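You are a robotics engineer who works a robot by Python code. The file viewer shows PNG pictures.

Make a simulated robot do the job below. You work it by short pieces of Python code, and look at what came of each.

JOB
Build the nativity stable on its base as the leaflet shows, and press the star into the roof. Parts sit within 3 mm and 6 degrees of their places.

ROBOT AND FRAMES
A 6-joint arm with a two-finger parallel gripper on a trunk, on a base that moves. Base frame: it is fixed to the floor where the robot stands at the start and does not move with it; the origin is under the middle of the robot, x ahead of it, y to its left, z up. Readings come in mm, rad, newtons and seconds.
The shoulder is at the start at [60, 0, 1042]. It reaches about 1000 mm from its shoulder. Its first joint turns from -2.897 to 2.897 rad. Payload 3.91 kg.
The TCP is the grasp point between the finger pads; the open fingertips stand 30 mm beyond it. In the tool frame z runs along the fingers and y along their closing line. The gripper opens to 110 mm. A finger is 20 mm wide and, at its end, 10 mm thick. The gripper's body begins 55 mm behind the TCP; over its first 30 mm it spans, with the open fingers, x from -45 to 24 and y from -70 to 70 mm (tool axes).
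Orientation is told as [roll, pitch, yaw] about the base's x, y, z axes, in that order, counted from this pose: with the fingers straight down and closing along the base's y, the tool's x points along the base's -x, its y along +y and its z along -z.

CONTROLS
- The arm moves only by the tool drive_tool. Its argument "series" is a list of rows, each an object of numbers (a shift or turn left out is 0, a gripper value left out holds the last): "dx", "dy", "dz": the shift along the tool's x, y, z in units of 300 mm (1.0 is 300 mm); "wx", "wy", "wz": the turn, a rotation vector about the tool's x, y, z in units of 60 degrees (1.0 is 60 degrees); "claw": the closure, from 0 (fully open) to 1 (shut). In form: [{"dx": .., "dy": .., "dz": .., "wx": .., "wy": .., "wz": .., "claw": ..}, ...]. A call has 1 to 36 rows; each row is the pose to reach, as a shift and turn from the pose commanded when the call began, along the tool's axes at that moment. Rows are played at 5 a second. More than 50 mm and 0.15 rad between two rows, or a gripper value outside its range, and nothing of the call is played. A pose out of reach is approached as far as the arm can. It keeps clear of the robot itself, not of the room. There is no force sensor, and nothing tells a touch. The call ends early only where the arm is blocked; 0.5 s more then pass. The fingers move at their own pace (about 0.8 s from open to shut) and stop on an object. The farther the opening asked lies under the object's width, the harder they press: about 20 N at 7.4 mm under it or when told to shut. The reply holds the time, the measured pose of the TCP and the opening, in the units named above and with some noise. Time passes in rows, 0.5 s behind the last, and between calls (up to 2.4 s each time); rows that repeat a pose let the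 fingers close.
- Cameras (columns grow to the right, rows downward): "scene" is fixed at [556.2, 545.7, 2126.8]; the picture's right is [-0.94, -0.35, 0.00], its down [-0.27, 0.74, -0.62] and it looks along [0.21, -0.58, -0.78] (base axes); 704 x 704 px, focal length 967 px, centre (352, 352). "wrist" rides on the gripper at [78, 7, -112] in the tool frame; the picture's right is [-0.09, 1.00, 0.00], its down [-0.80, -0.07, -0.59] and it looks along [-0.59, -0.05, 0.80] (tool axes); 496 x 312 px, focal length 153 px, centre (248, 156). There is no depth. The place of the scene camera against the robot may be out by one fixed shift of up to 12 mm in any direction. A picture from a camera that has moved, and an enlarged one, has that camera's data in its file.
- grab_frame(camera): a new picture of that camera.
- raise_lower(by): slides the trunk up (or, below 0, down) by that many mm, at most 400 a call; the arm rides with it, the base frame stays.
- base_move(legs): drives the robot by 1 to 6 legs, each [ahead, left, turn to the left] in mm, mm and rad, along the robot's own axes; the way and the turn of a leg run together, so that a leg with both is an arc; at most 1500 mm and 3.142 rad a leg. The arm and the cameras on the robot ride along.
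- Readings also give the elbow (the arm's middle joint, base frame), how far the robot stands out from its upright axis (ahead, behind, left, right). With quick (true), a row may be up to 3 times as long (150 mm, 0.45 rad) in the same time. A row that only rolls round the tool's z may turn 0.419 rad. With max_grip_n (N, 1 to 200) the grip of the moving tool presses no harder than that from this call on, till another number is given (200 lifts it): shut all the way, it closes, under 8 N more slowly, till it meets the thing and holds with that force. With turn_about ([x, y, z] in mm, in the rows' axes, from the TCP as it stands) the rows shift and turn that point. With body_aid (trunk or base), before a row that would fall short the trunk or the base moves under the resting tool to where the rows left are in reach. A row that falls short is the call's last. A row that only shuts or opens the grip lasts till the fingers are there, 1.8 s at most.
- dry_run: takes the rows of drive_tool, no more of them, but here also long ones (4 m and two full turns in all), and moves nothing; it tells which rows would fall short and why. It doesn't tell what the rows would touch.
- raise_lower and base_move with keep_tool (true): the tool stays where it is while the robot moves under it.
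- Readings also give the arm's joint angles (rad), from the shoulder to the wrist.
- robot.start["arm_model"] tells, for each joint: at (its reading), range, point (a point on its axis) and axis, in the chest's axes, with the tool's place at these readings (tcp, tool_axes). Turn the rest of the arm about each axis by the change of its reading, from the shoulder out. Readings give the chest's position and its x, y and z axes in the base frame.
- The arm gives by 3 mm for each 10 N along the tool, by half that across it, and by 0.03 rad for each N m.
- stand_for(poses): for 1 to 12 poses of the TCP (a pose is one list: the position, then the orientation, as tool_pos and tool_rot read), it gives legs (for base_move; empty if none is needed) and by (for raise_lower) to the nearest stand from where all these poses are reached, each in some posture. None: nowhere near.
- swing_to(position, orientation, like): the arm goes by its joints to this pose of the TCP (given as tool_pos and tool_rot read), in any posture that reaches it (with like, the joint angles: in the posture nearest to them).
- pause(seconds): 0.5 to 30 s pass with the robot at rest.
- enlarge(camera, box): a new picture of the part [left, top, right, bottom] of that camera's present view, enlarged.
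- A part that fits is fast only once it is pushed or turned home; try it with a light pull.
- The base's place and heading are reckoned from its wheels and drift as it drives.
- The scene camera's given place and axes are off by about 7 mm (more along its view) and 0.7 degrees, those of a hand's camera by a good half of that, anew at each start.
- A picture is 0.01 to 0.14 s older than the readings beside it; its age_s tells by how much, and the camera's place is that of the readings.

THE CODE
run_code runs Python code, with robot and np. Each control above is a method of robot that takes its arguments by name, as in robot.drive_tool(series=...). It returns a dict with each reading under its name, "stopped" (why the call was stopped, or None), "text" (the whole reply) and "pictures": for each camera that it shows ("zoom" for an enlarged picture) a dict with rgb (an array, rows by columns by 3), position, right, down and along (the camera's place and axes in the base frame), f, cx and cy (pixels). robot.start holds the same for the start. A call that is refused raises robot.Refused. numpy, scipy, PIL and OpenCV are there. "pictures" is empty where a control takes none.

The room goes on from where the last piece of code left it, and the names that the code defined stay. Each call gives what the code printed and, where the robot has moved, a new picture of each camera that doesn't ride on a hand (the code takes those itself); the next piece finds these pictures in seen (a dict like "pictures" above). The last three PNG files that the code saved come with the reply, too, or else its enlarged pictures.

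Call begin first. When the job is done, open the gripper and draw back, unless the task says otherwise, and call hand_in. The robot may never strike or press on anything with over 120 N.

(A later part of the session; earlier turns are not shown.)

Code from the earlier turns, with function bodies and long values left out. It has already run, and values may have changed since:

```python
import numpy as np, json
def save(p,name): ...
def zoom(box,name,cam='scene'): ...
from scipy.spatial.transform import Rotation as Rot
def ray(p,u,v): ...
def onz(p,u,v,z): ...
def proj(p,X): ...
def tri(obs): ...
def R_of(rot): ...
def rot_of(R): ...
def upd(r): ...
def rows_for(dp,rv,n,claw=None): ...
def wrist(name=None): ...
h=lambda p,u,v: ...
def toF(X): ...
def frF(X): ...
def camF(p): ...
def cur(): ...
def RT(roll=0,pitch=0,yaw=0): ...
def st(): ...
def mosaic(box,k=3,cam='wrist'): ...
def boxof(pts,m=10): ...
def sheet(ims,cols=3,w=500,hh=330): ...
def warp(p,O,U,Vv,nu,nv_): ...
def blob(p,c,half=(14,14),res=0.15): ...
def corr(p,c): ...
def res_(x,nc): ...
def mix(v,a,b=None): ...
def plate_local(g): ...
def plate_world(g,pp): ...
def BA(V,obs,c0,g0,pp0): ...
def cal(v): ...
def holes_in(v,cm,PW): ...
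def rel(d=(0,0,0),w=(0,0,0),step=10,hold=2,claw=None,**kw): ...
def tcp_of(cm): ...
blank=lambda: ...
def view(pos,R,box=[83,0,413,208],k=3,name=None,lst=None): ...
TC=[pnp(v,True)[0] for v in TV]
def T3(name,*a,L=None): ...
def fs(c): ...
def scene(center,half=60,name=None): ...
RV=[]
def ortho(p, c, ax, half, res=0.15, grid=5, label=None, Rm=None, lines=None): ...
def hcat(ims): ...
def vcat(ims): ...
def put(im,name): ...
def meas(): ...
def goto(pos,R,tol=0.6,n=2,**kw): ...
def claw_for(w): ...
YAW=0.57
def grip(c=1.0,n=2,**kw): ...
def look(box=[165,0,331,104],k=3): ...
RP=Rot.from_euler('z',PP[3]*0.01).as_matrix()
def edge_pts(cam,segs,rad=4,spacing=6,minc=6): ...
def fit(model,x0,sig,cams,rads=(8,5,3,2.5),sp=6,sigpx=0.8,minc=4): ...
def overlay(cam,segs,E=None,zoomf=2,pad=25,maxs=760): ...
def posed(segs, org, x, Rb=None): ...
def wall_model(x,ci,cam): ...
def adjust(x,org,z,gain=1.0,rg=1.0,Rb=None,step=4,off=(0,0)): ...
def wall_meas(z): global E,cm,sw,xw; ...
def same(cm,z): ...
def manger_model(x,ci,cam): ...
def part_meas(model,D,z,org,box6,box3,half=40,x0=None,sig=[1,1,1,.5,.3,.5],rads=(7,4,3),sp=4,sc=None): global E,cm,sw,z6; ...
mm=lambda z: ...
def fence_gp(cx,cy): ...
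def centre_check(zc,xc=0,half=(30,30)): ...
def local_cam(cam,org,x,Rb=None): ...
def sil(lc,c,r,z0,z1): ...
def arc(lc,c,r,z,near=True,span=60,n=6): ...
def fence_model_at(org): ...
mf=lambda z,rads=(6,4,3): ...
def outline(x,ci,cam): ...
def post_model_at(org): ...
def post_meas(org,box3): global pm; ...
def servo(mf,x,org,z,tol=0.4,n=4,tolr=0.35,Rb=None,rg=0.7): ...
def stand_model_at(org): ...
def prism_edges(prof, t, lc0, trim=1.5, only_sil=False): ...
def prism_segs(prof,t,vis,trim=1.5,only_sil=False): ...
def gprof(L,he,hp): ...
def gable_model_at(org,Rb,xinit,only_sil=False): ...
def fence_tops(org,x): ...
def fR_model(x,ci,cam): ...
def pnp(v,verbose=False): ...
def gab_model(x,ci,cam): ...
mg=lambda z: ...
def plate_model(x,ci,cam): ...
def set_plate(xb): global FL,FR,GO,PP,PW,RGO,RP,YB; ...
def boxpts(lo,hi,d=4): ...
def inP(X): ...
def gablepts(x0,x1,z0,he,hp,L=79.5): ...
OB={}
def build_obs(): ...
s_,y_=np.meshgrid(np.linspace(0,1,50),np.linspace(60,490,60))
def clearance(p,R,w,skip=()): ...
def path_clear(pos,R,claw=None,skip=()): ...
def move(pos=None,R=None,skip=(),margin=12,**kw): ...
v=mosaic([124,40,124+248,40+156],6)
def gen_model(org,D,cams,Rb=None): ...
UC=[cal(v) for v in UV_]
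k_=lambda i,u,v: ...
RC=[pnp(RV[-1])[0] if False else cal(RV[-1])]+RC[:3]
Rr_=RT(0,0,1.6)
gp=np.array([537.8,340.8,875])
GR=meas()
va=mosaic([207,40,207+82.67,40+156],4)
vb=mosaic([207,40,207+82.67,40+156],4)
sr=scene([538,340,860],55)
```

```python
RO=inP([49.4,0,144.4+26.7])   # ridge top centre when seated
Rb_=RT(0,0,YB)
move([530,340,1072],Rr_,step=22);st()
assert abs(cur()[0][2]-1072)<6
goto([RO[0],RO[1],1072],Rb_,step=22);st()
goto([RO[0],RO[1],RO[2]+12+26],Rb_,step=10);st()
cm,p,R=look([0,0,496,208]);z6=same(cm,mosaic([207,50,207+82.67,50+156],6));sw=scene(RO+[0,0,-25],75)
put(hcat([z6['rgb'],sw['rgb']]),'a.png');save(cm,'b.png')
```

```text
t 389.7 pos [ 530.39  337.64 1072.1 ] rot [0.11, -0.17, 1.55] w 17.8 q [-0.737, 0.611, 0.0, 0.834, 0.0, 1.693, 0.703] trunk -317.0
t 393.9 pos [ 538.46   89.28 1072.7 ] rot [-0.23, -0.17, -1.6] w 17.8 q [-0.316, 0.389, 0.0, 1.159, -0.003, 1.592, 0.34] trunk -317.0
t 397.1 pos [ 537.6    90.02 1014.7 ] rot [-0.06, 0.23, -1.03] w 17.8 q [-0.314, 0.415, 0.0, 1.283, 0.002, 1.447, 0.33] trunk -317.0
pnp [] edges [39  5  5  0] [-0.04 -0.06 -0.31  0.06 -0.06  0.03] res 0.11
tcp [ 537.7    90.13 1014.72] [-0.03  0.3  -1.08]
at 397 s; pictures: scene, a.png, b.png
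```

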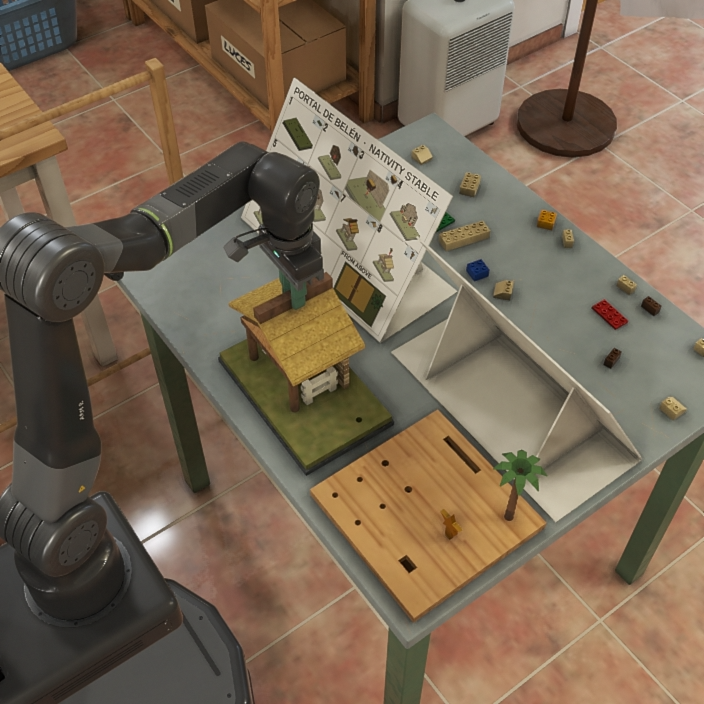

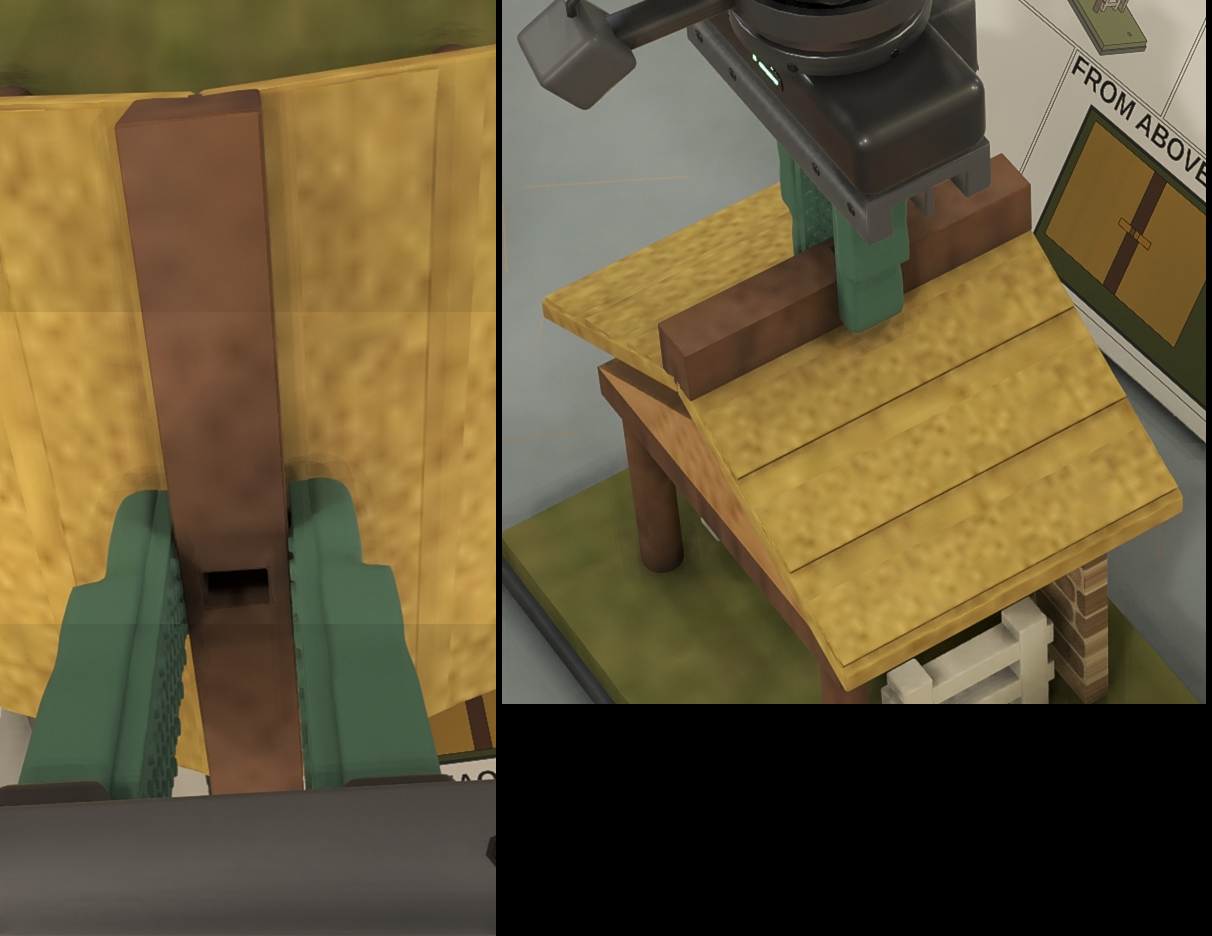

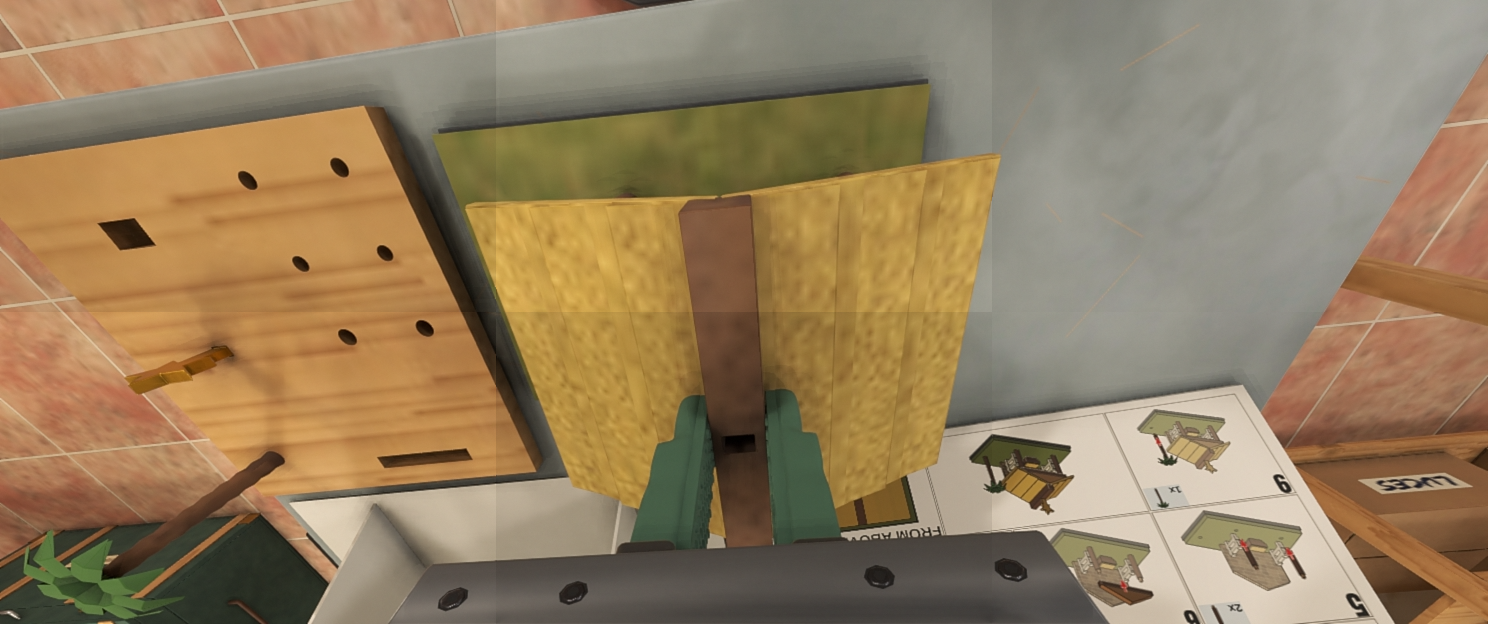

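```python
def ridge_model(x,ci,cam):
    Lr,w,hh,hx,hy=x[6:11];Lr/=2;w/=2;hx/=2;hy/=2
    if ci==0: s=[[(-Lr+2,w,0),(-25,w,0)],[(-Lr,w,-2),(-Lr,w,-hh+3)],[(Lr,-w+2,0),(Lr,w-2,0)],[(Lr,-w,-2),(Lr,-w,-hh+2)],[(-Lr+2,-w,-hh),(-20,-w,-hh)],[(22,-w,-hh),(Lr-2,-w,-hh)],[(Lr-7,w,0),(Lr-1.5,w,0)],[(-Lr+2,-w,0),(-20,-w,0)],[(-Lr,-w+2,0),(-Lr,w-2,0)]]
    else: s=[[(-Lr+2,g*w,0),(-22,g*w,0)] for g in(-1,1)]+[[(-hx,-hy+1,0),(-hx,hy-1,0)],[(-Lr,-w+1.5,0),(-Lr,w-1.5,0)]]+[[(-hx+.5,g*hy,0),(hx-2,g*hy,0)] for g in(-1,1)]
    return posed(s,RO,x)
xr,E=fit(ridge_model,[0,0,26,0,.3,0,135,17.8,22.5,6.8,10.8],[1.5,1.5,1.5,.3,.5,.5,.5,.2,.7,.2,.3],[sw,z6],rads=(6,4,3,2.5),sp=4,minc=3)
put(hcat([overlay(c,ridge_model(xr,i,c),E[i],3,pad=30,maxs=900) for i,c in enumerate([sw,z6])]),'a.png')
```

```text
fit [  0.3   -0.52  25.01  -0.61   0.13   0.06 135.33  17.9   22.15   6.61  10.46] 
 sd [0.05 0.03 0.07 0.3  0.07 0.03 0.1  0.02 0.13 0.12 0.11] n [158, 215] med px 0.1
at 397 s; pictures: a.png
```

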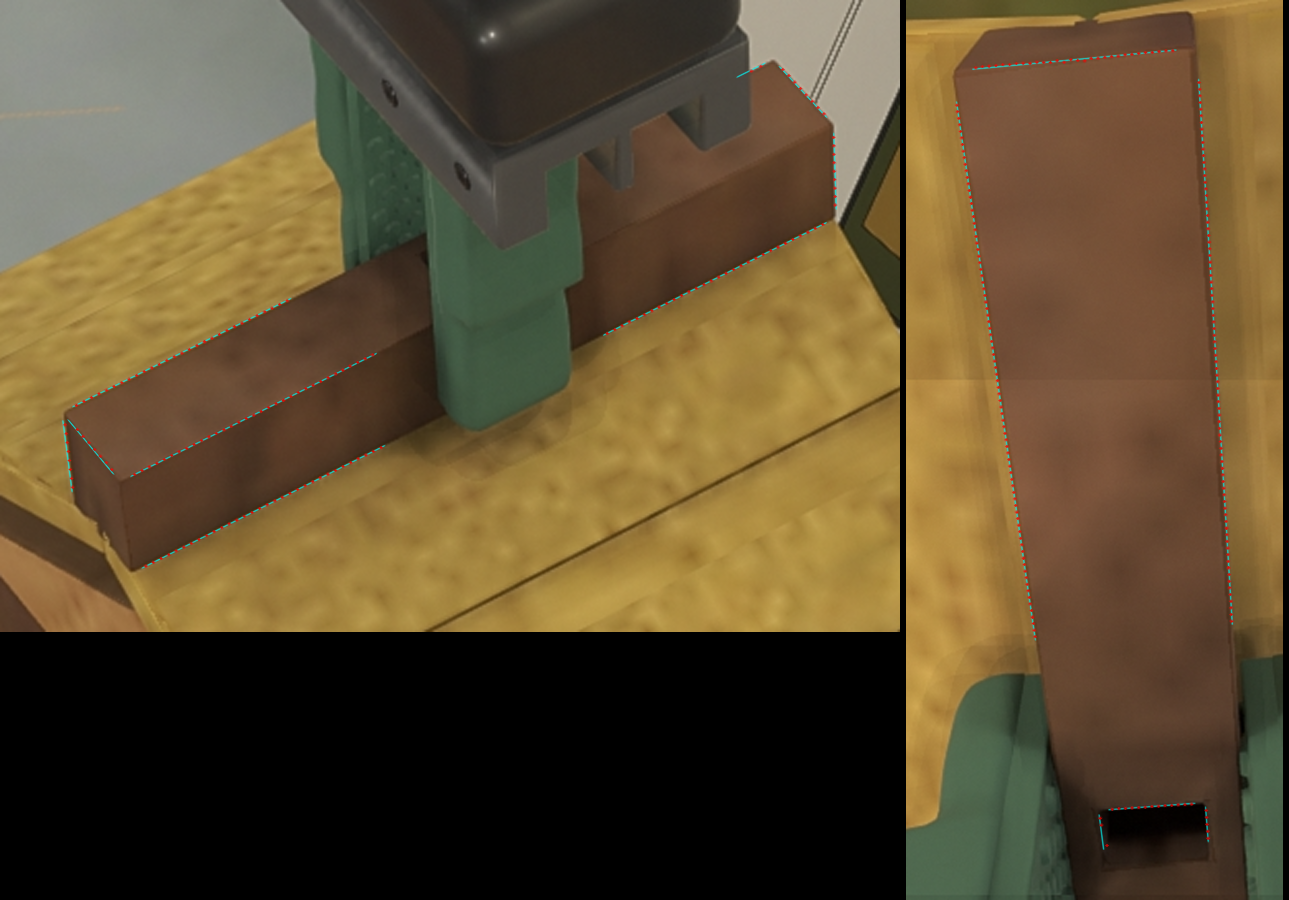

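```python
RD=xr[6:].copy()
mr=lambda z:part_meas(ridge_model,RD,z,RO,[207,50,207+82.67,50+104],[120,0,120+330.6,104],half=75,sc=RO+[0,0,-25],rads=(6,4,2.5))
adjust(xr,RO,19.5,rg=0,step=2);xr=mr(19.5)
adjust(xr,RO,12,gain=.5,rg=0,step=2);xr=mr(12)
if xr[2]<13.5:
    adjust(xr,RO,3,gain=.5,rg=0,step=2);xr=mr(3)
```

```text
pnp [] edges [39 14  5  0] [ 0.05  0.05  0.12 -0.02 -0.03  0.07] res 0.11
tcp [ 536.75   91.29 1010.34] [ 0.01  0.26 -1.06]
fit [ -0.61   0.58  20.39  -0.9    0.02   0.03 135.33  17.92  22.15   6.61  10.46] 
 sd [0.02 0.03 0.05 0.19 0.06 0.03 0.01 0.02 0.01 0.01 0.01] n [158, 214] med px 0.18
pnp [] edges [41 14  5  0] [-0.17  0.05 -0.57  0.06 -0.09 -0.02] res 0.12
tcp [ 537.87   89.73 1001.15] [-0.03  0.33 -1.08]
fit [  0.45  -0.91  11.52  -0.43   0.17   0.05 135.33  17.9   22.15   6.61  10.46] 
 sd [0.02 0.02 0.05 0.18 0.05 0.03 0.01 0.01 0.01 0.01 0.01] n [158, 215] med px 0.11
pnp [] edges [42 14  5  0] [-0.16 -0.09  0.05  0.02 -0.08  0.02] res 0.12
tcp [537.63  91.04 993.15] [-0.01  0.27 -1.07]
fit [  0.22   0.38   3.43  -0.66   0.1    0.03 135.33  17.9   22.15   6.61  10.46] 
 sd [0.02 0.02 0.05 0.18 0.05 0.03 0.01 0.01 0.01 0.01 0.01] n [156, 215] med px 0.11
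at 401 s; pictures: scene, a.png
```

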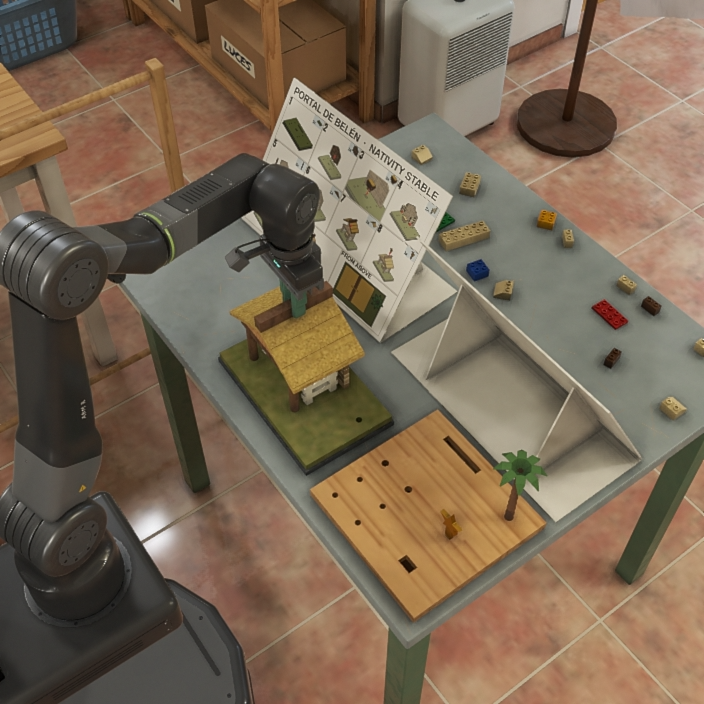

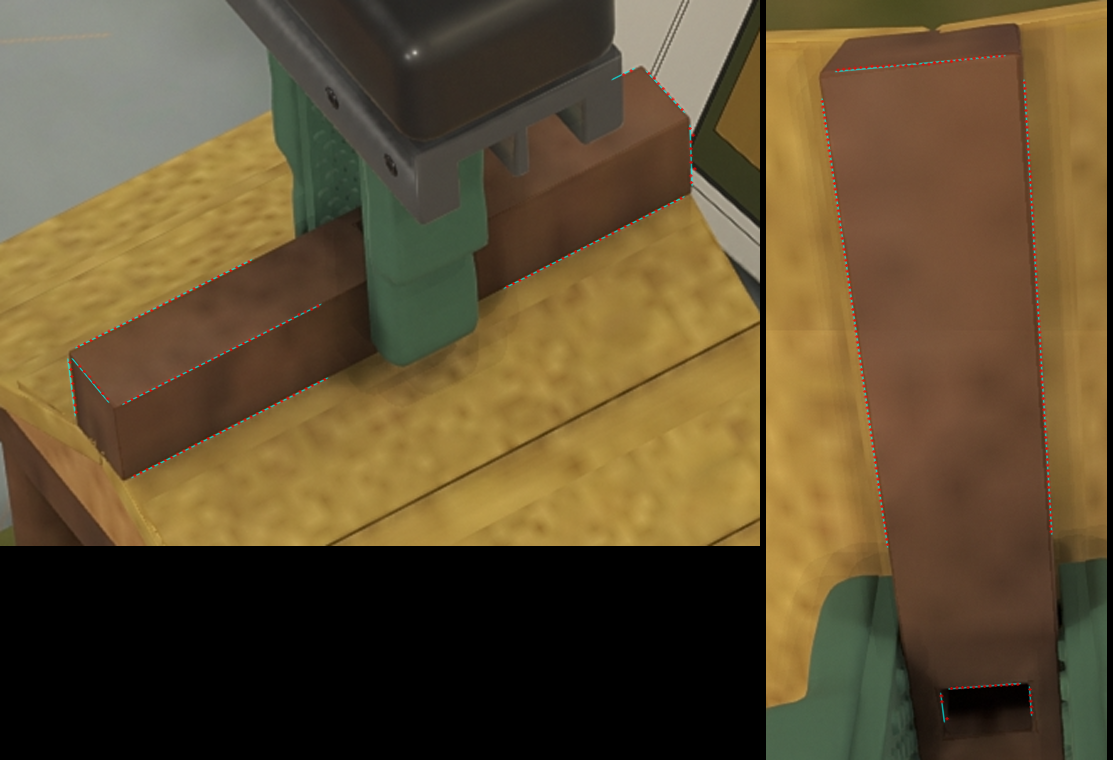

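```python
rel((-0.1,-0.2,-4.5),step=1.5);xr=mr(0)
rel((0,0,-2),step=1);xr=mr(xr[2])
```

```text
pnp [] edges [42 14  5  0] [ 0.46  0.3   0.03 -0.06  0.07  0.12] res 0.14
tcp [537.43  90.18 990.13] [-0.05  0.14 -1.08]
fit [  0.03  -0.48   0.59  -0.58   0.05   0.01 135.33  17.89  22.15   6.61  10.46] 
 sd [0.02 0.02 0.05 0.19 0.06 0.03 0.01 0.01 0.01 0.01 0.01] n [156, 216] med px 0.13
pnp [] edges [42 14  5  0] [ 0.18  0.39 -0.24 -0.04  0.07 -0.04] res 0.13
tcp [536.72  90.28 989.94] [-0.07  0.06 -1.09]
fit [ -0.67  -0.39   0.42  -0.61  -0.04  -0.   135.33  17.89  22.15   6.61  10.46] 
 sd [0.02 0.02 0.05 0.19 0.06 0.03 0.01 0.02 0.01 0.01 0.01] n [156, 216] med px 0.12
at 404 s; pictures: scene, a.png
```

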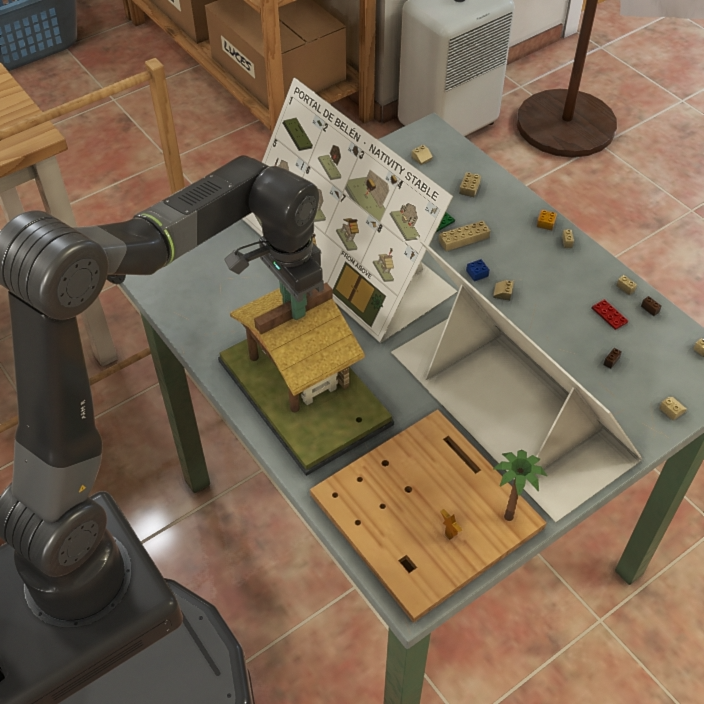

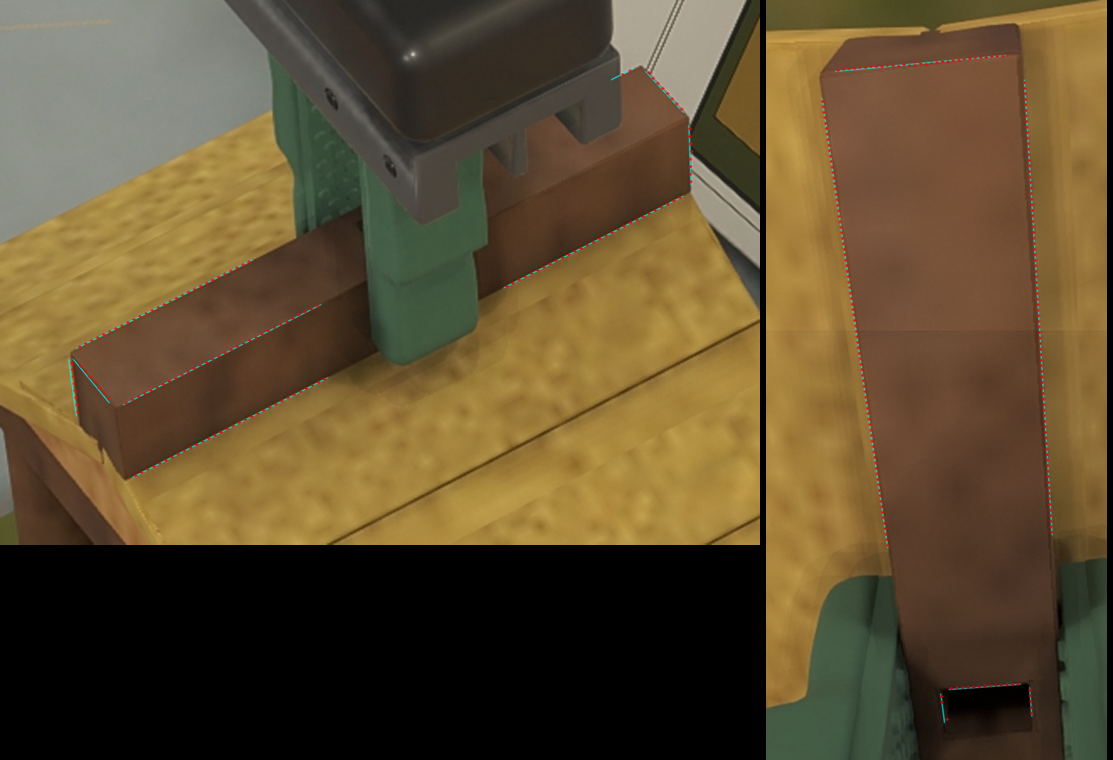

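```python
rel((0.3,0,2.8),step=1.5);xr=mr(0.5)
grip(claw_for(34),2);rel((0,0,50),step=12);st()
g=boxpts((-18,-99,88),(117,99,152),5);g[:,2]=np.minimum(g[:,2],153-np.abs(g[:,1])*.56);OB['roof']=inP(np.vstack([g,boxpts((-18,-9,148),(117,9,171.5))]))
move([RO[0]+75,RO[1]-8,1045],Rb_,claw=claw_for(60),hold=3)
cm,p,R=look([83,0,83+330.6,208]);zt_=same(cm,mosaic([207,10,207+82.67,10+104],6));sw=scene(RO,45)
put(hcat([zt_['rgb'],sw['rgb']]),'a.png');put(ortho(zt_,RO+[0,0,.4],'yx',(15,12),res=.04,Rm=RP,grid=1),'b.png')
```

```text
pnp [] edges [42 13  5  0] [ 0.01  0.32 -0.38 -0.02  0.01 -0.06] res 0.12
tcp [537.25  90.37 989.82] [-0.07  0.23 -1.11]
fit [ -0.19  -0.29   0.42  -0.59   0.07  -0.02 135.33  17.88  22.15   6.61  10.46] 
 sd [0.02 0.03 0.06 0.2  0.06 0.03 0.01 0.02 0.01 0.01 0.01] n [156, 216] med px 0.12
t 407.7 pos [ 537.24   91.83 1039.  ] rot [0.0, 0.11, -1.03] w 33.8 q [-0.319, 0.401, 0.0, 1.234, 0.0, 1.51, 0.333] trunk -317.0
pnp ['palm'] edges [ 0 24  0  2] [-0.38 -0.23 -0.35  0.14 -0.15 -0.05] res 0.12
tcp [ 613.01   81.63 1044.75] [-0.07  0.34 -1.07]
at 409 s; pictures: scene, a.png, b.png
```

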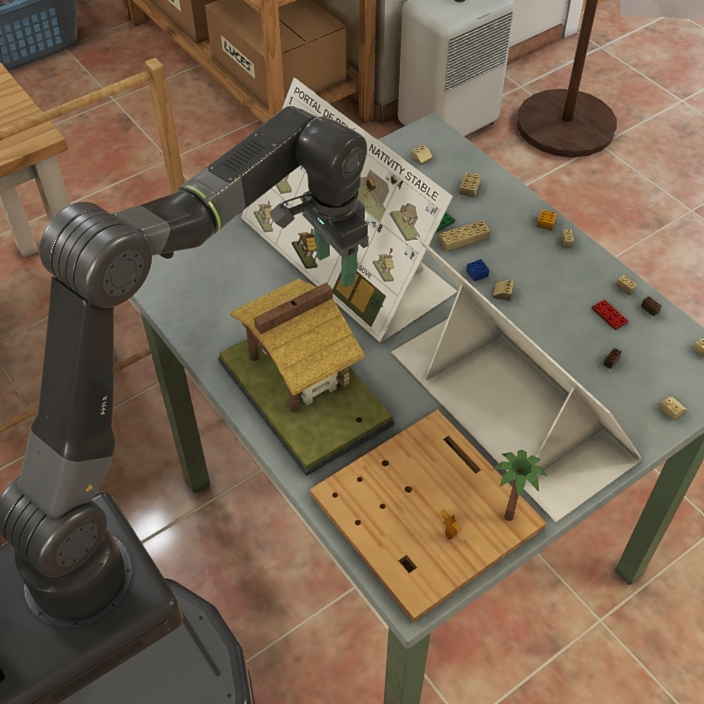

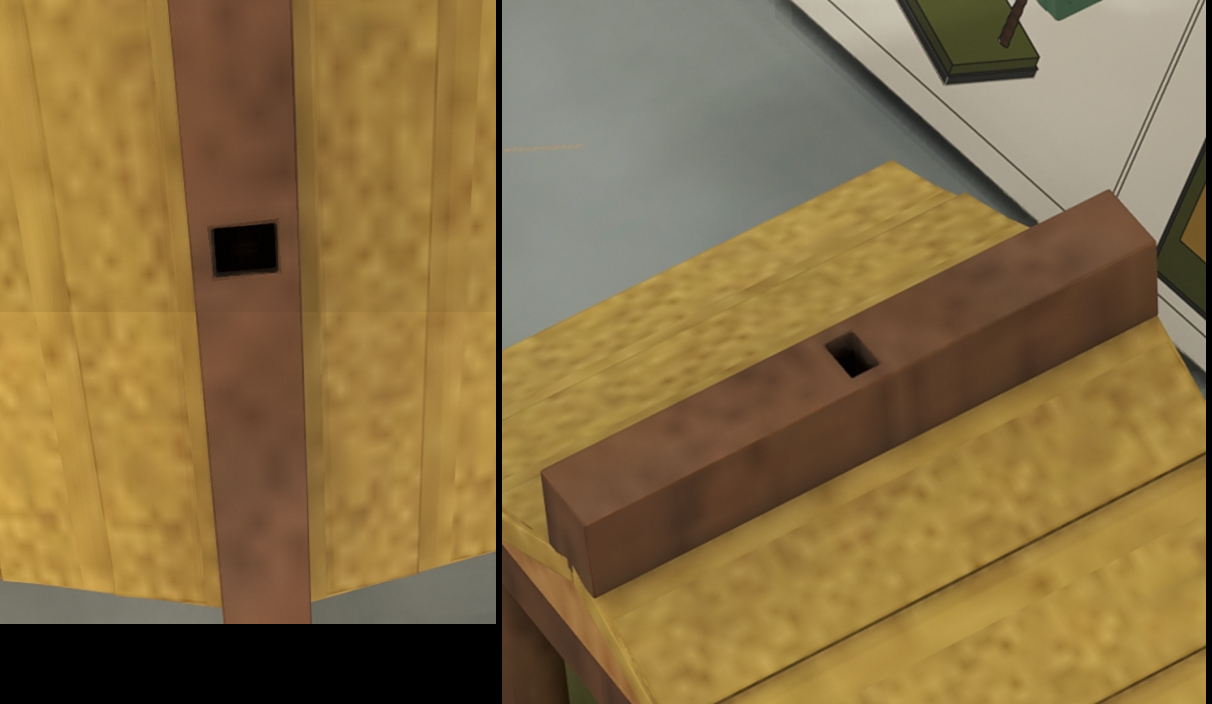

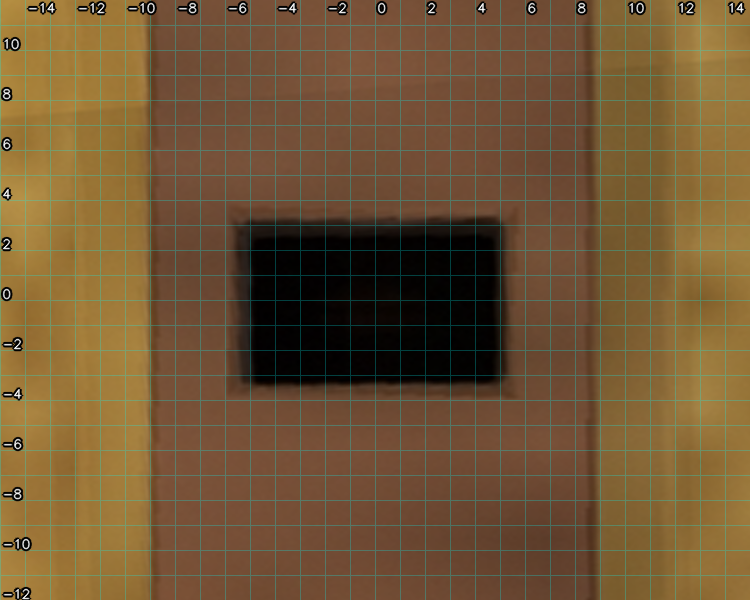

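```python
move([540,-60,1060],Rb_)
sp2=scene([600,-318,870],62,'c.png')
SV=[]
view([520,-305,930],RT(0,-20,YAW),box=[165,70,165+165.3,70+156],k=6,lst=SV,name='a.png')
move([520,-290,1020],RT(0,-10,YAW))
view([640,-325,1050],RT(0,0,YAW),box=[165,30,165+165.3,30+156],k=6,lst=SV,name='b.png');
```

```text
t 413.6 pos [ 522.28 -303.87  931.7 ] rot [0.06, -19.82, 0.4] w 60.0 q [0.538, 0.524, 0.0, 1.37, 0.216, 0.958, -0.648] trunk -317.0
t 416.3 pos [ 638.44 -325.56 1049.8 ] rot [-0.06, 0.57, 0.86] w 60.0 q [0.415, 0.885, 0.0, 0.435, -0.003, 1.829, -0.435] trunk -317.0
at 416 s; pictures: scene, c.png, a.png, b.png
```

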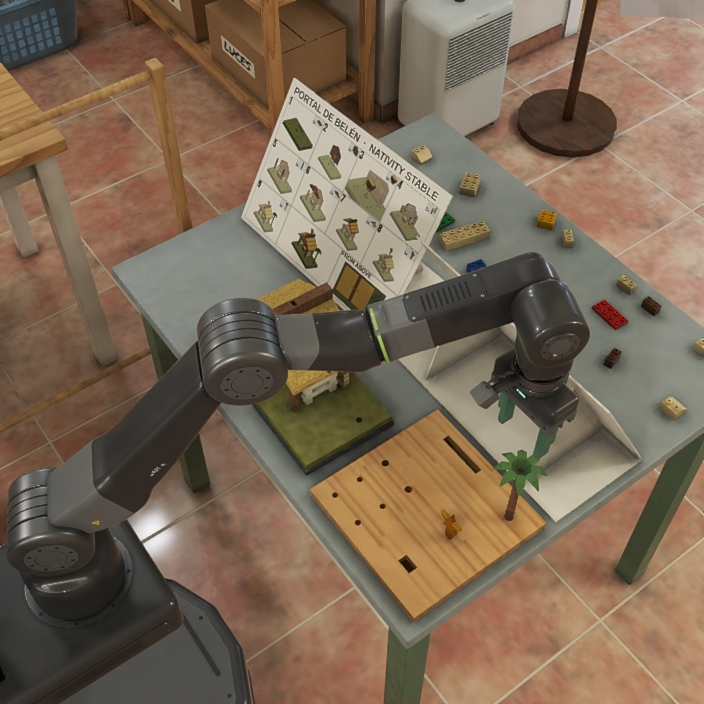

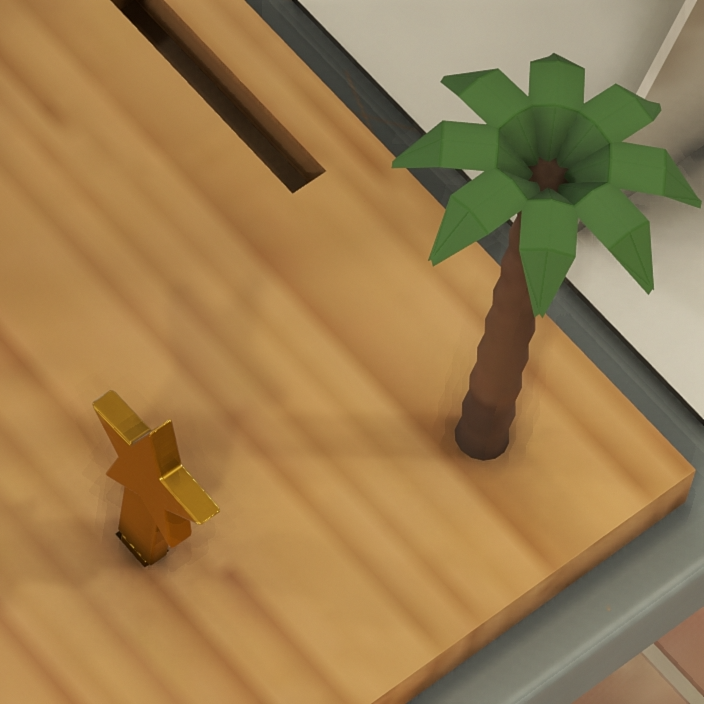

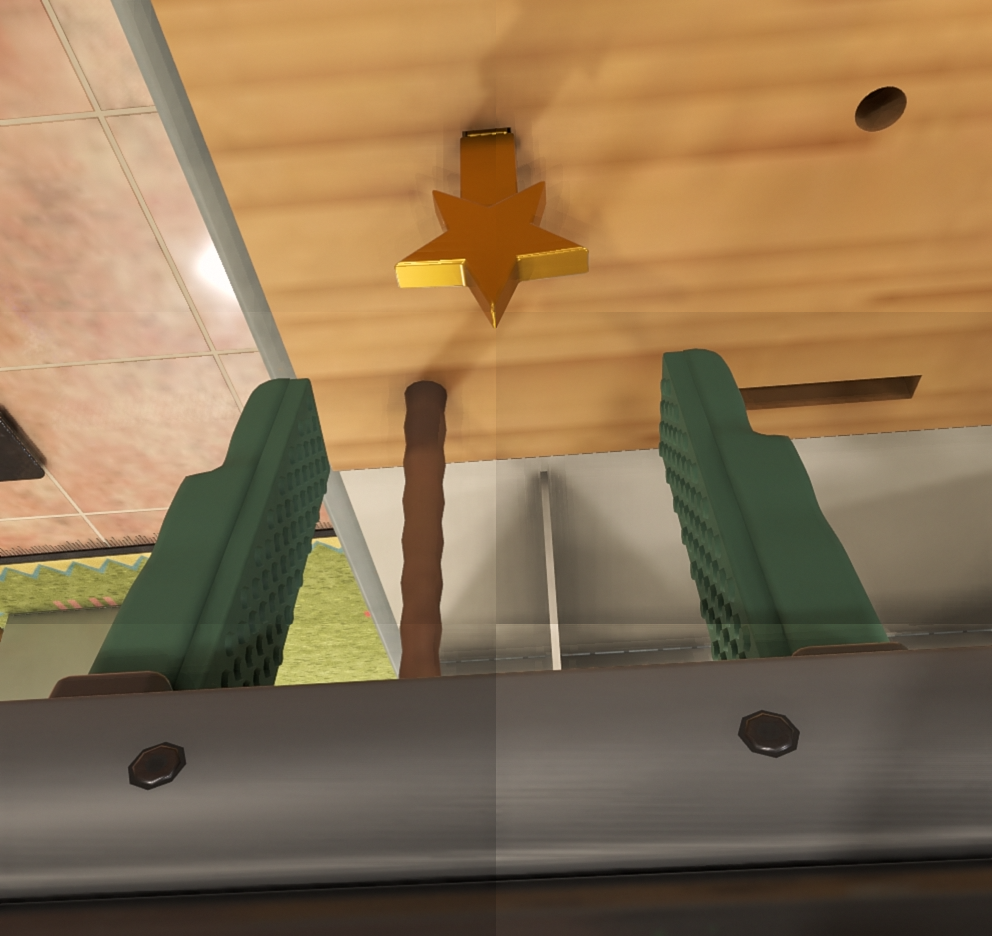

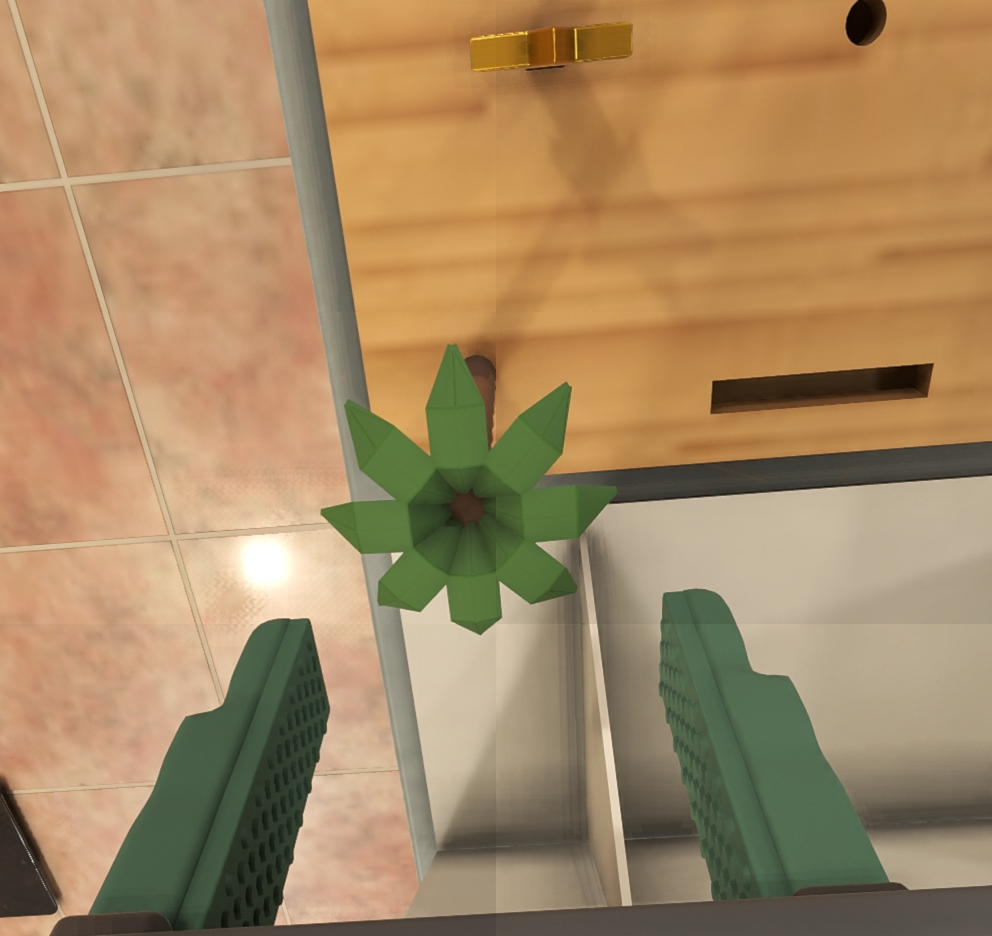

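```python
SC=[cal(SV[0]),cal(SV[1]),sp2,TC[3]]
tips=[T3(n,(1,*a),(2,*b),L=SC) for n,a,b in [('-X',(451,344),(431,263)),('-X+Y',(569,383),(393,165)),('+Y',(616,490),(442,79)),('-X-Y',(346,402),(541,316)),('-Y',(321,512),(652,292))]]
T3('centre',(1,466,508),(2,547,176),L=SC);T3('ring',(1,455,469),(2,510,190),L=SC)
put(vcat([hcat([ortho(SC[0],[546.5,-304,830],'yz',(30,45),res=.12),ortho(SC[1],[550,-304,845],'yx',(30,15),res=.12),ortho(SC[2],[546.5,-304,830],'yz',(30,45),res=.12)])]),'a.png')
T3('star top front',(0,493,304),(1,553,28),(2,152,430),L=SC);T3('star top rear',(0,495,328),(1,555,62),(2,173,420),L=SC)
T3('arm R front',(0,396,266),(1,470,40),(2,199,525),L=SC);T3('arm L front',(0,588,249),(1,632,23),(2,93,403),L=SC)
T3('leg R front',(0,433,190),(2,168,550),L=SC);T3('palm foot',(0,425,392),(1,479,371),(2,482,435),L=SC)
```

```text
-X [ 605.88 -333.    929.47] [0.3 0.3]
-X+Y [ 616.97 -305.38  928.84] [0. 0.]
+Y [ 643.69 -293.75  930.04] [0.3 0.3]
-X-Y [ 617.75 -360.22  929.39] [0.1 0.1]
-Y [ 644.87 -371.28  929.51] [0.1 0.1]
centre [ 644.16 -332.67  934.2 ] [0.5 0.5]
ring [ 630.42 -333.68  942.43] [1.2 1.2]
star top front [ 546.55 -303.28  861.36] [0.6 0.5 0.9]
star top rear [ 553.54 -303.4   860.88] [0.2 0.1 0.2]
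arm R front [ 546.63 -325.25  845.64] [0.3 0.5 0.5]
arm L front [ 546.18 -281.53  845.7 ] [0.1 0.2 0.2]
leg R front [ 545.09 -316.89  821.34] [0.4 0.4]
palm foot [ 644.12 -331.92  798.13] [0.6 0.6 0.9]
at 416 s; pictures: a.png
```

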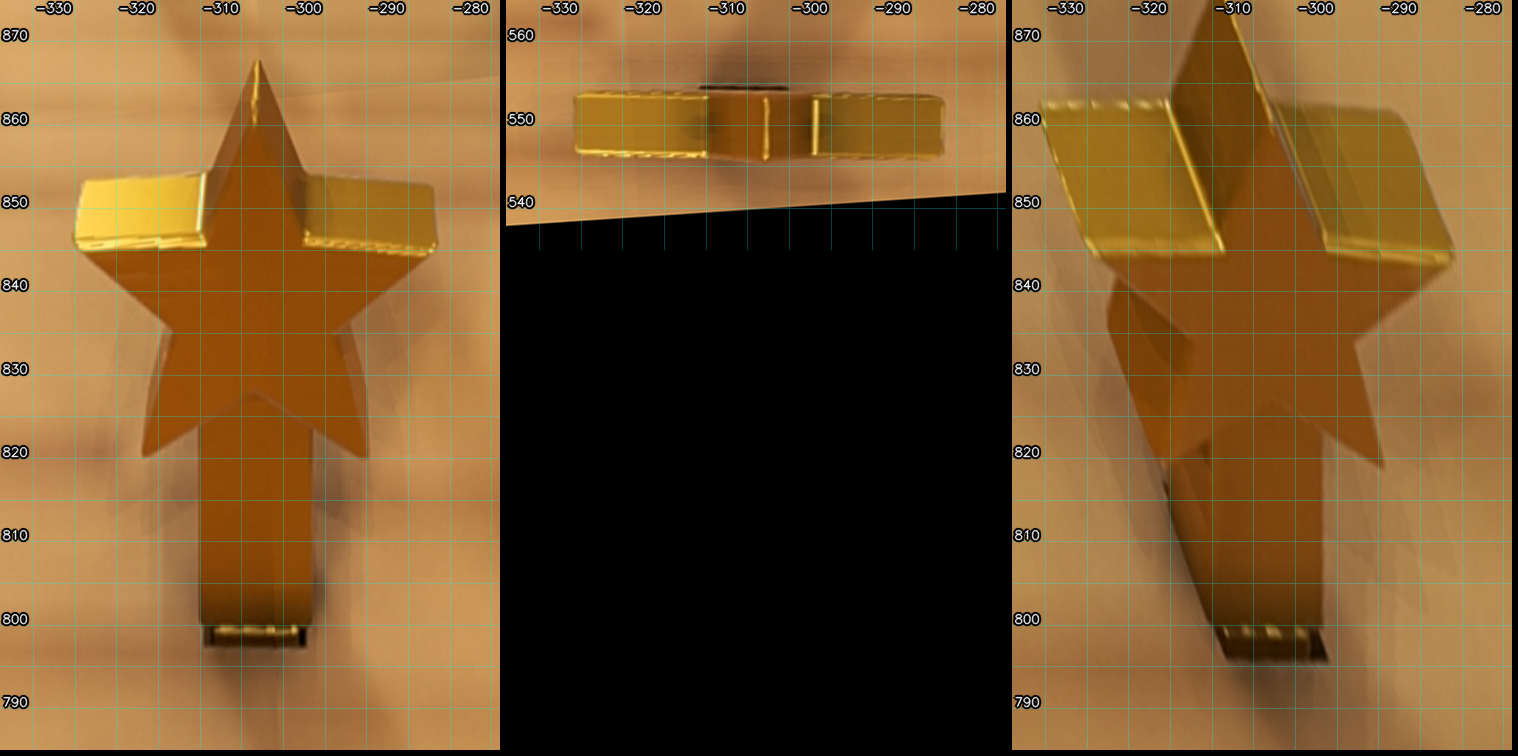

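```python
PA=np.array([644.4,-332.5,798.5])
def palm_pts(base,yaw):
    out=[boxpts((-7,-7,0),(7,7,136))]
    for k in range(8):
        Rz=Rot.from_euler('z',np.radians(yaw+45*k)).as_matrix()
        out.append(np.vstack([boxpts((5,-7,134),(29,7,147),3),boxpts((29,-3,130),(39,3,143),3)])@Rz.T)
    return np.vstack(out)+base
OB['palm']=palm_pts(PA,YAW);OB['star']=boxpts((546,-326,798),(554,-281,862))
def lean(yaw,deg):  # closing line along X; the body leans toward +Y by deg
    return Rot.from_euler('z',np.radians(yaw[1])).as_matrix()@Rot.from_euler('x',np.radians(-deg)).as_matrix()@RT(0,0,yaw[0])
scen=np.array([550,-303.3,838.])
for y0 in (90,-90):
    for d in (0,15,25,30,35,45,55):
        R=lean((y0,YAW),d);p=scen-13*R[:,2]
        print(y0,d,p,clearance(p,R,24,skip=('star','tray','table')),clearance(p,R,24,skip=('star','palm')))
```

```text
90 0 [ 550.  -303.3  851. ] (0.0, 'palm') (22.999999999999993, 'tray')
90 15 [ 549.97 -299.94  850.56] (0.0, 'palm') (21.018728535032697, 'tray')
90 25 [ 549.95 -297.81  849.78] (4.382750168148519, 'palm') (20.635612451584493, 'tray')
90 30 [ 549.94 -296.8   849.26] (11.160668268723356, 'palm') (20.34251701349349, 'tray')
90 35 [ 549.93 -295.84  848.65] (19.391379998658003, 'palm') (20.338874015497815, 'tray')
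90 45 [ 549.91 -294.11  847.19] (32.846551693350335, 'palm') (21.146491753364273, 'tray')
90 55 [ 549.89 -292.65  845.46] (48.36854276331932, 'palm') (22.101748203891628, 'tray')
-90 0 [ 550.  -303.3  851. ] (0.0, 'palm') (22.999999999999993, 'tray')
-90 15 [ 549.97 -299.94  850.56] (0.0, 'palm') (21.018728535032697, 'tray')
-90 25 [ 549.95 -297.81  849.78] (0.0, 'palm') (20.635612451584493, 'tray')
-90 30 [ 549.94 -296.8   849.26] (0.6303423447310621, 'palm') (20.3425170134935, 'tray')
-90 35 [ 549.93 -295.84  848.65] (7.268423921687983, 'palm') (20.338874015497822, 'tray')
-90 45 [ 549.91 -294.11  847.19] (19.78062443647825, 'palm') (21.14649175336427, 'tray')
-90 55 [ 549.89 -292.65  845.46] (31.959327455770573, 'palm') (8.756316530143572, 'tray')
at 416 s; pictures: none, as the robot has not moved
```

```python
for d in (45,48,50,52):
    R=lean((-90,YAW),d);p=scen-13*R[:,2]
    print(d,[round(clearance(p+[0,0,z],R,24,skip=('star',))[0],1) for z in (0,5,10,15,20,30)],clearance(p,R,24,skip=('star','palm')))
def dry(poses):
    p0,Rc=cur();rows=[]
    for pos,R in poses:
        rows+=rows_for(Rc.T@(np.array(pos,float)-p0),Rot.from_matrix(Rc.T@R).as_rotvec(),1)
    print(robot.dry_run(series=rows)['text'])
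Rs=lean((-90,YAW),50);ps=scen-13*Rs[:,2];Rs2=lean((-90,YB),50)
dry([([520,-260,1040],RT(0,0,-45)),([520,-260,1020],Rs),(ps+[0,35,45],Rs),(ps,Rs),(ps+[0,30,30],Rs),([520,-260,1060],Rs),(RO+[0,10,90],Rs2),(RO+[0,10,46],Rs2)])
```

```text
45 [19.8, 17.6, 16.7, 16.7, 16.7, 17.9] (21.14649175336427, 'tray')
48 [21.5, 21.9, 20.9, 20.9, 20.9, 21.6] (21.502165201631158, 'tray')
50 [21.6, 24.7, 23.7, 23.6, 23.6, 24.1] (21.619912093124494, 'tray')
52 [16.4, 21.4, 25.8, 25.6, 25.6, 25.9] (16.403803186121646, 'tray')
every row is in reach
at 416 s; pictures: scene
```

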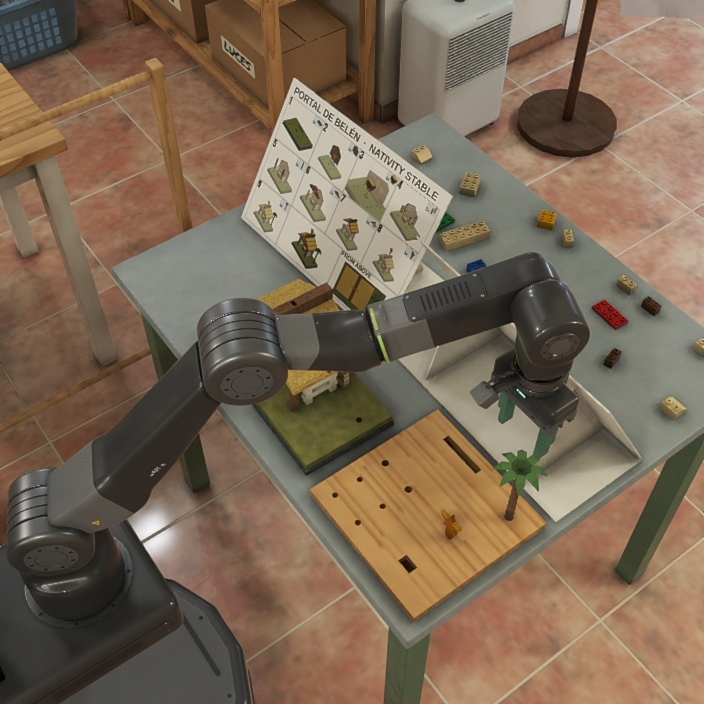

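```python
Rs=lean((-90,YAW),46);ps=scen-13*Rs[:,2];Rs2=lean((-90,YB),46)
move([520,-260,1040],RT(0,0,-45),claw=claw_for(26));move([520,-260,1020],Rs);st()
move([540,-240,920],Rs)
goto(ps-45*Rs[:,2],Rs,step=20);st()
v=mosaic([207,70,207+82.67,70+104],6);s_=scene([575,-305,880],62)
put(hcat([v['rgb'],s_['rgb']]),'b.png')
goto(ps,Rs,step=8,skip=('star',));st();print(ps,meas()[0])
c_=centre_check(13,0,(25,40));scene([575,-305,880],62,'c.png');
```

```text
t 421.4 pos [ 517.87 -262.1  1018.9 ] rot [0.17, -46.18, -89.11] w 25.6 q [0.166, 0.443, 0.0, 1.56, -0.892, 1.145, 1.777] trunk -317.0
Traceback (most recent call last):
  File "code84", line 5, in <module>
    goto(ps-45*Rs[:,2],Rs,step=20);st()
    ~~~~^^^^^^^^^^^^^^^^^^^^^^^^^^
  File "code23", line 29, in goto
    r=move(pos,R,hold=2,**kw);pos=np.array(pos,float)
  File "code69", line 43, in move
    if c[0]<margin: raise RuntimeError('path too close: %s'%(c,))
                    ^^^^^^^^^^^^^^^^^^^^^^^^^^^^^^^^^^^^^^^^^^^^^
RuntimeError: path too close: (7.9298745778921065, 'star')
at 423 s; pictures: scene
```

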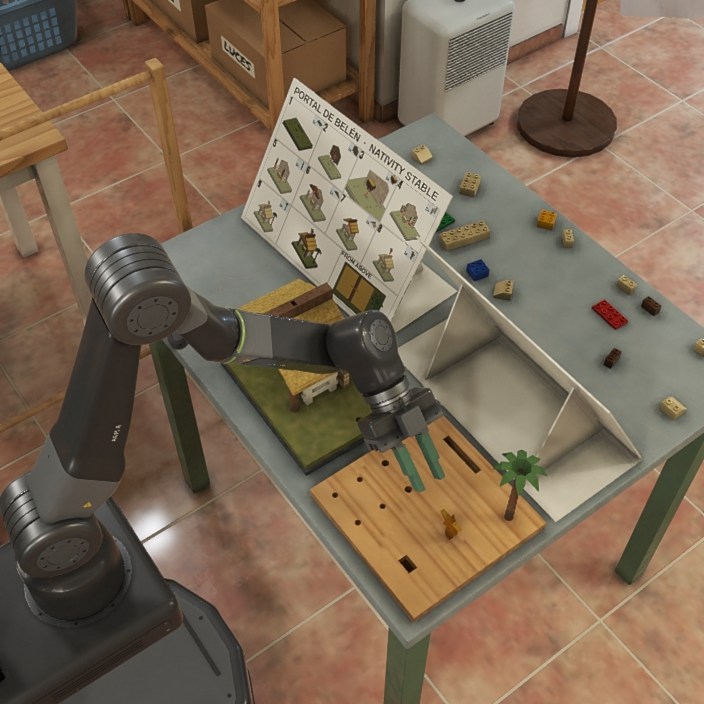

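```python
goto(ps-65*Rs[:,2],Rs,step=20);st()
goto(ps,Rs,step=8,skip=('star',));st();print(ps,meas()[0])
c_=centre_check(13,0,(25,40));scene([575,-305,880],62,'c.png');
```

```text
t 425.0 pos [ 547.62 -245.98  892.  ] rot [0.29, -45.84, -89.51] w 25.6 q [0.14, 0.656, 0.0, 1.653, -1.018, 0.984, 2.08] trunk -317.0
t 428.8 pos [ 549.66 -293.55  846.3 ] rot [-0.23, -46.12, -89.56] w 25.6 q [0.241, 0.757, 0.0, 1.642, -1.122, 0.89, 2.138] trunk -317.0
[ 549.91 -293.95  847.03] [ 550.2  -293.39  846.37]
at 429 s; pictures: scene, a.png, c.png
```

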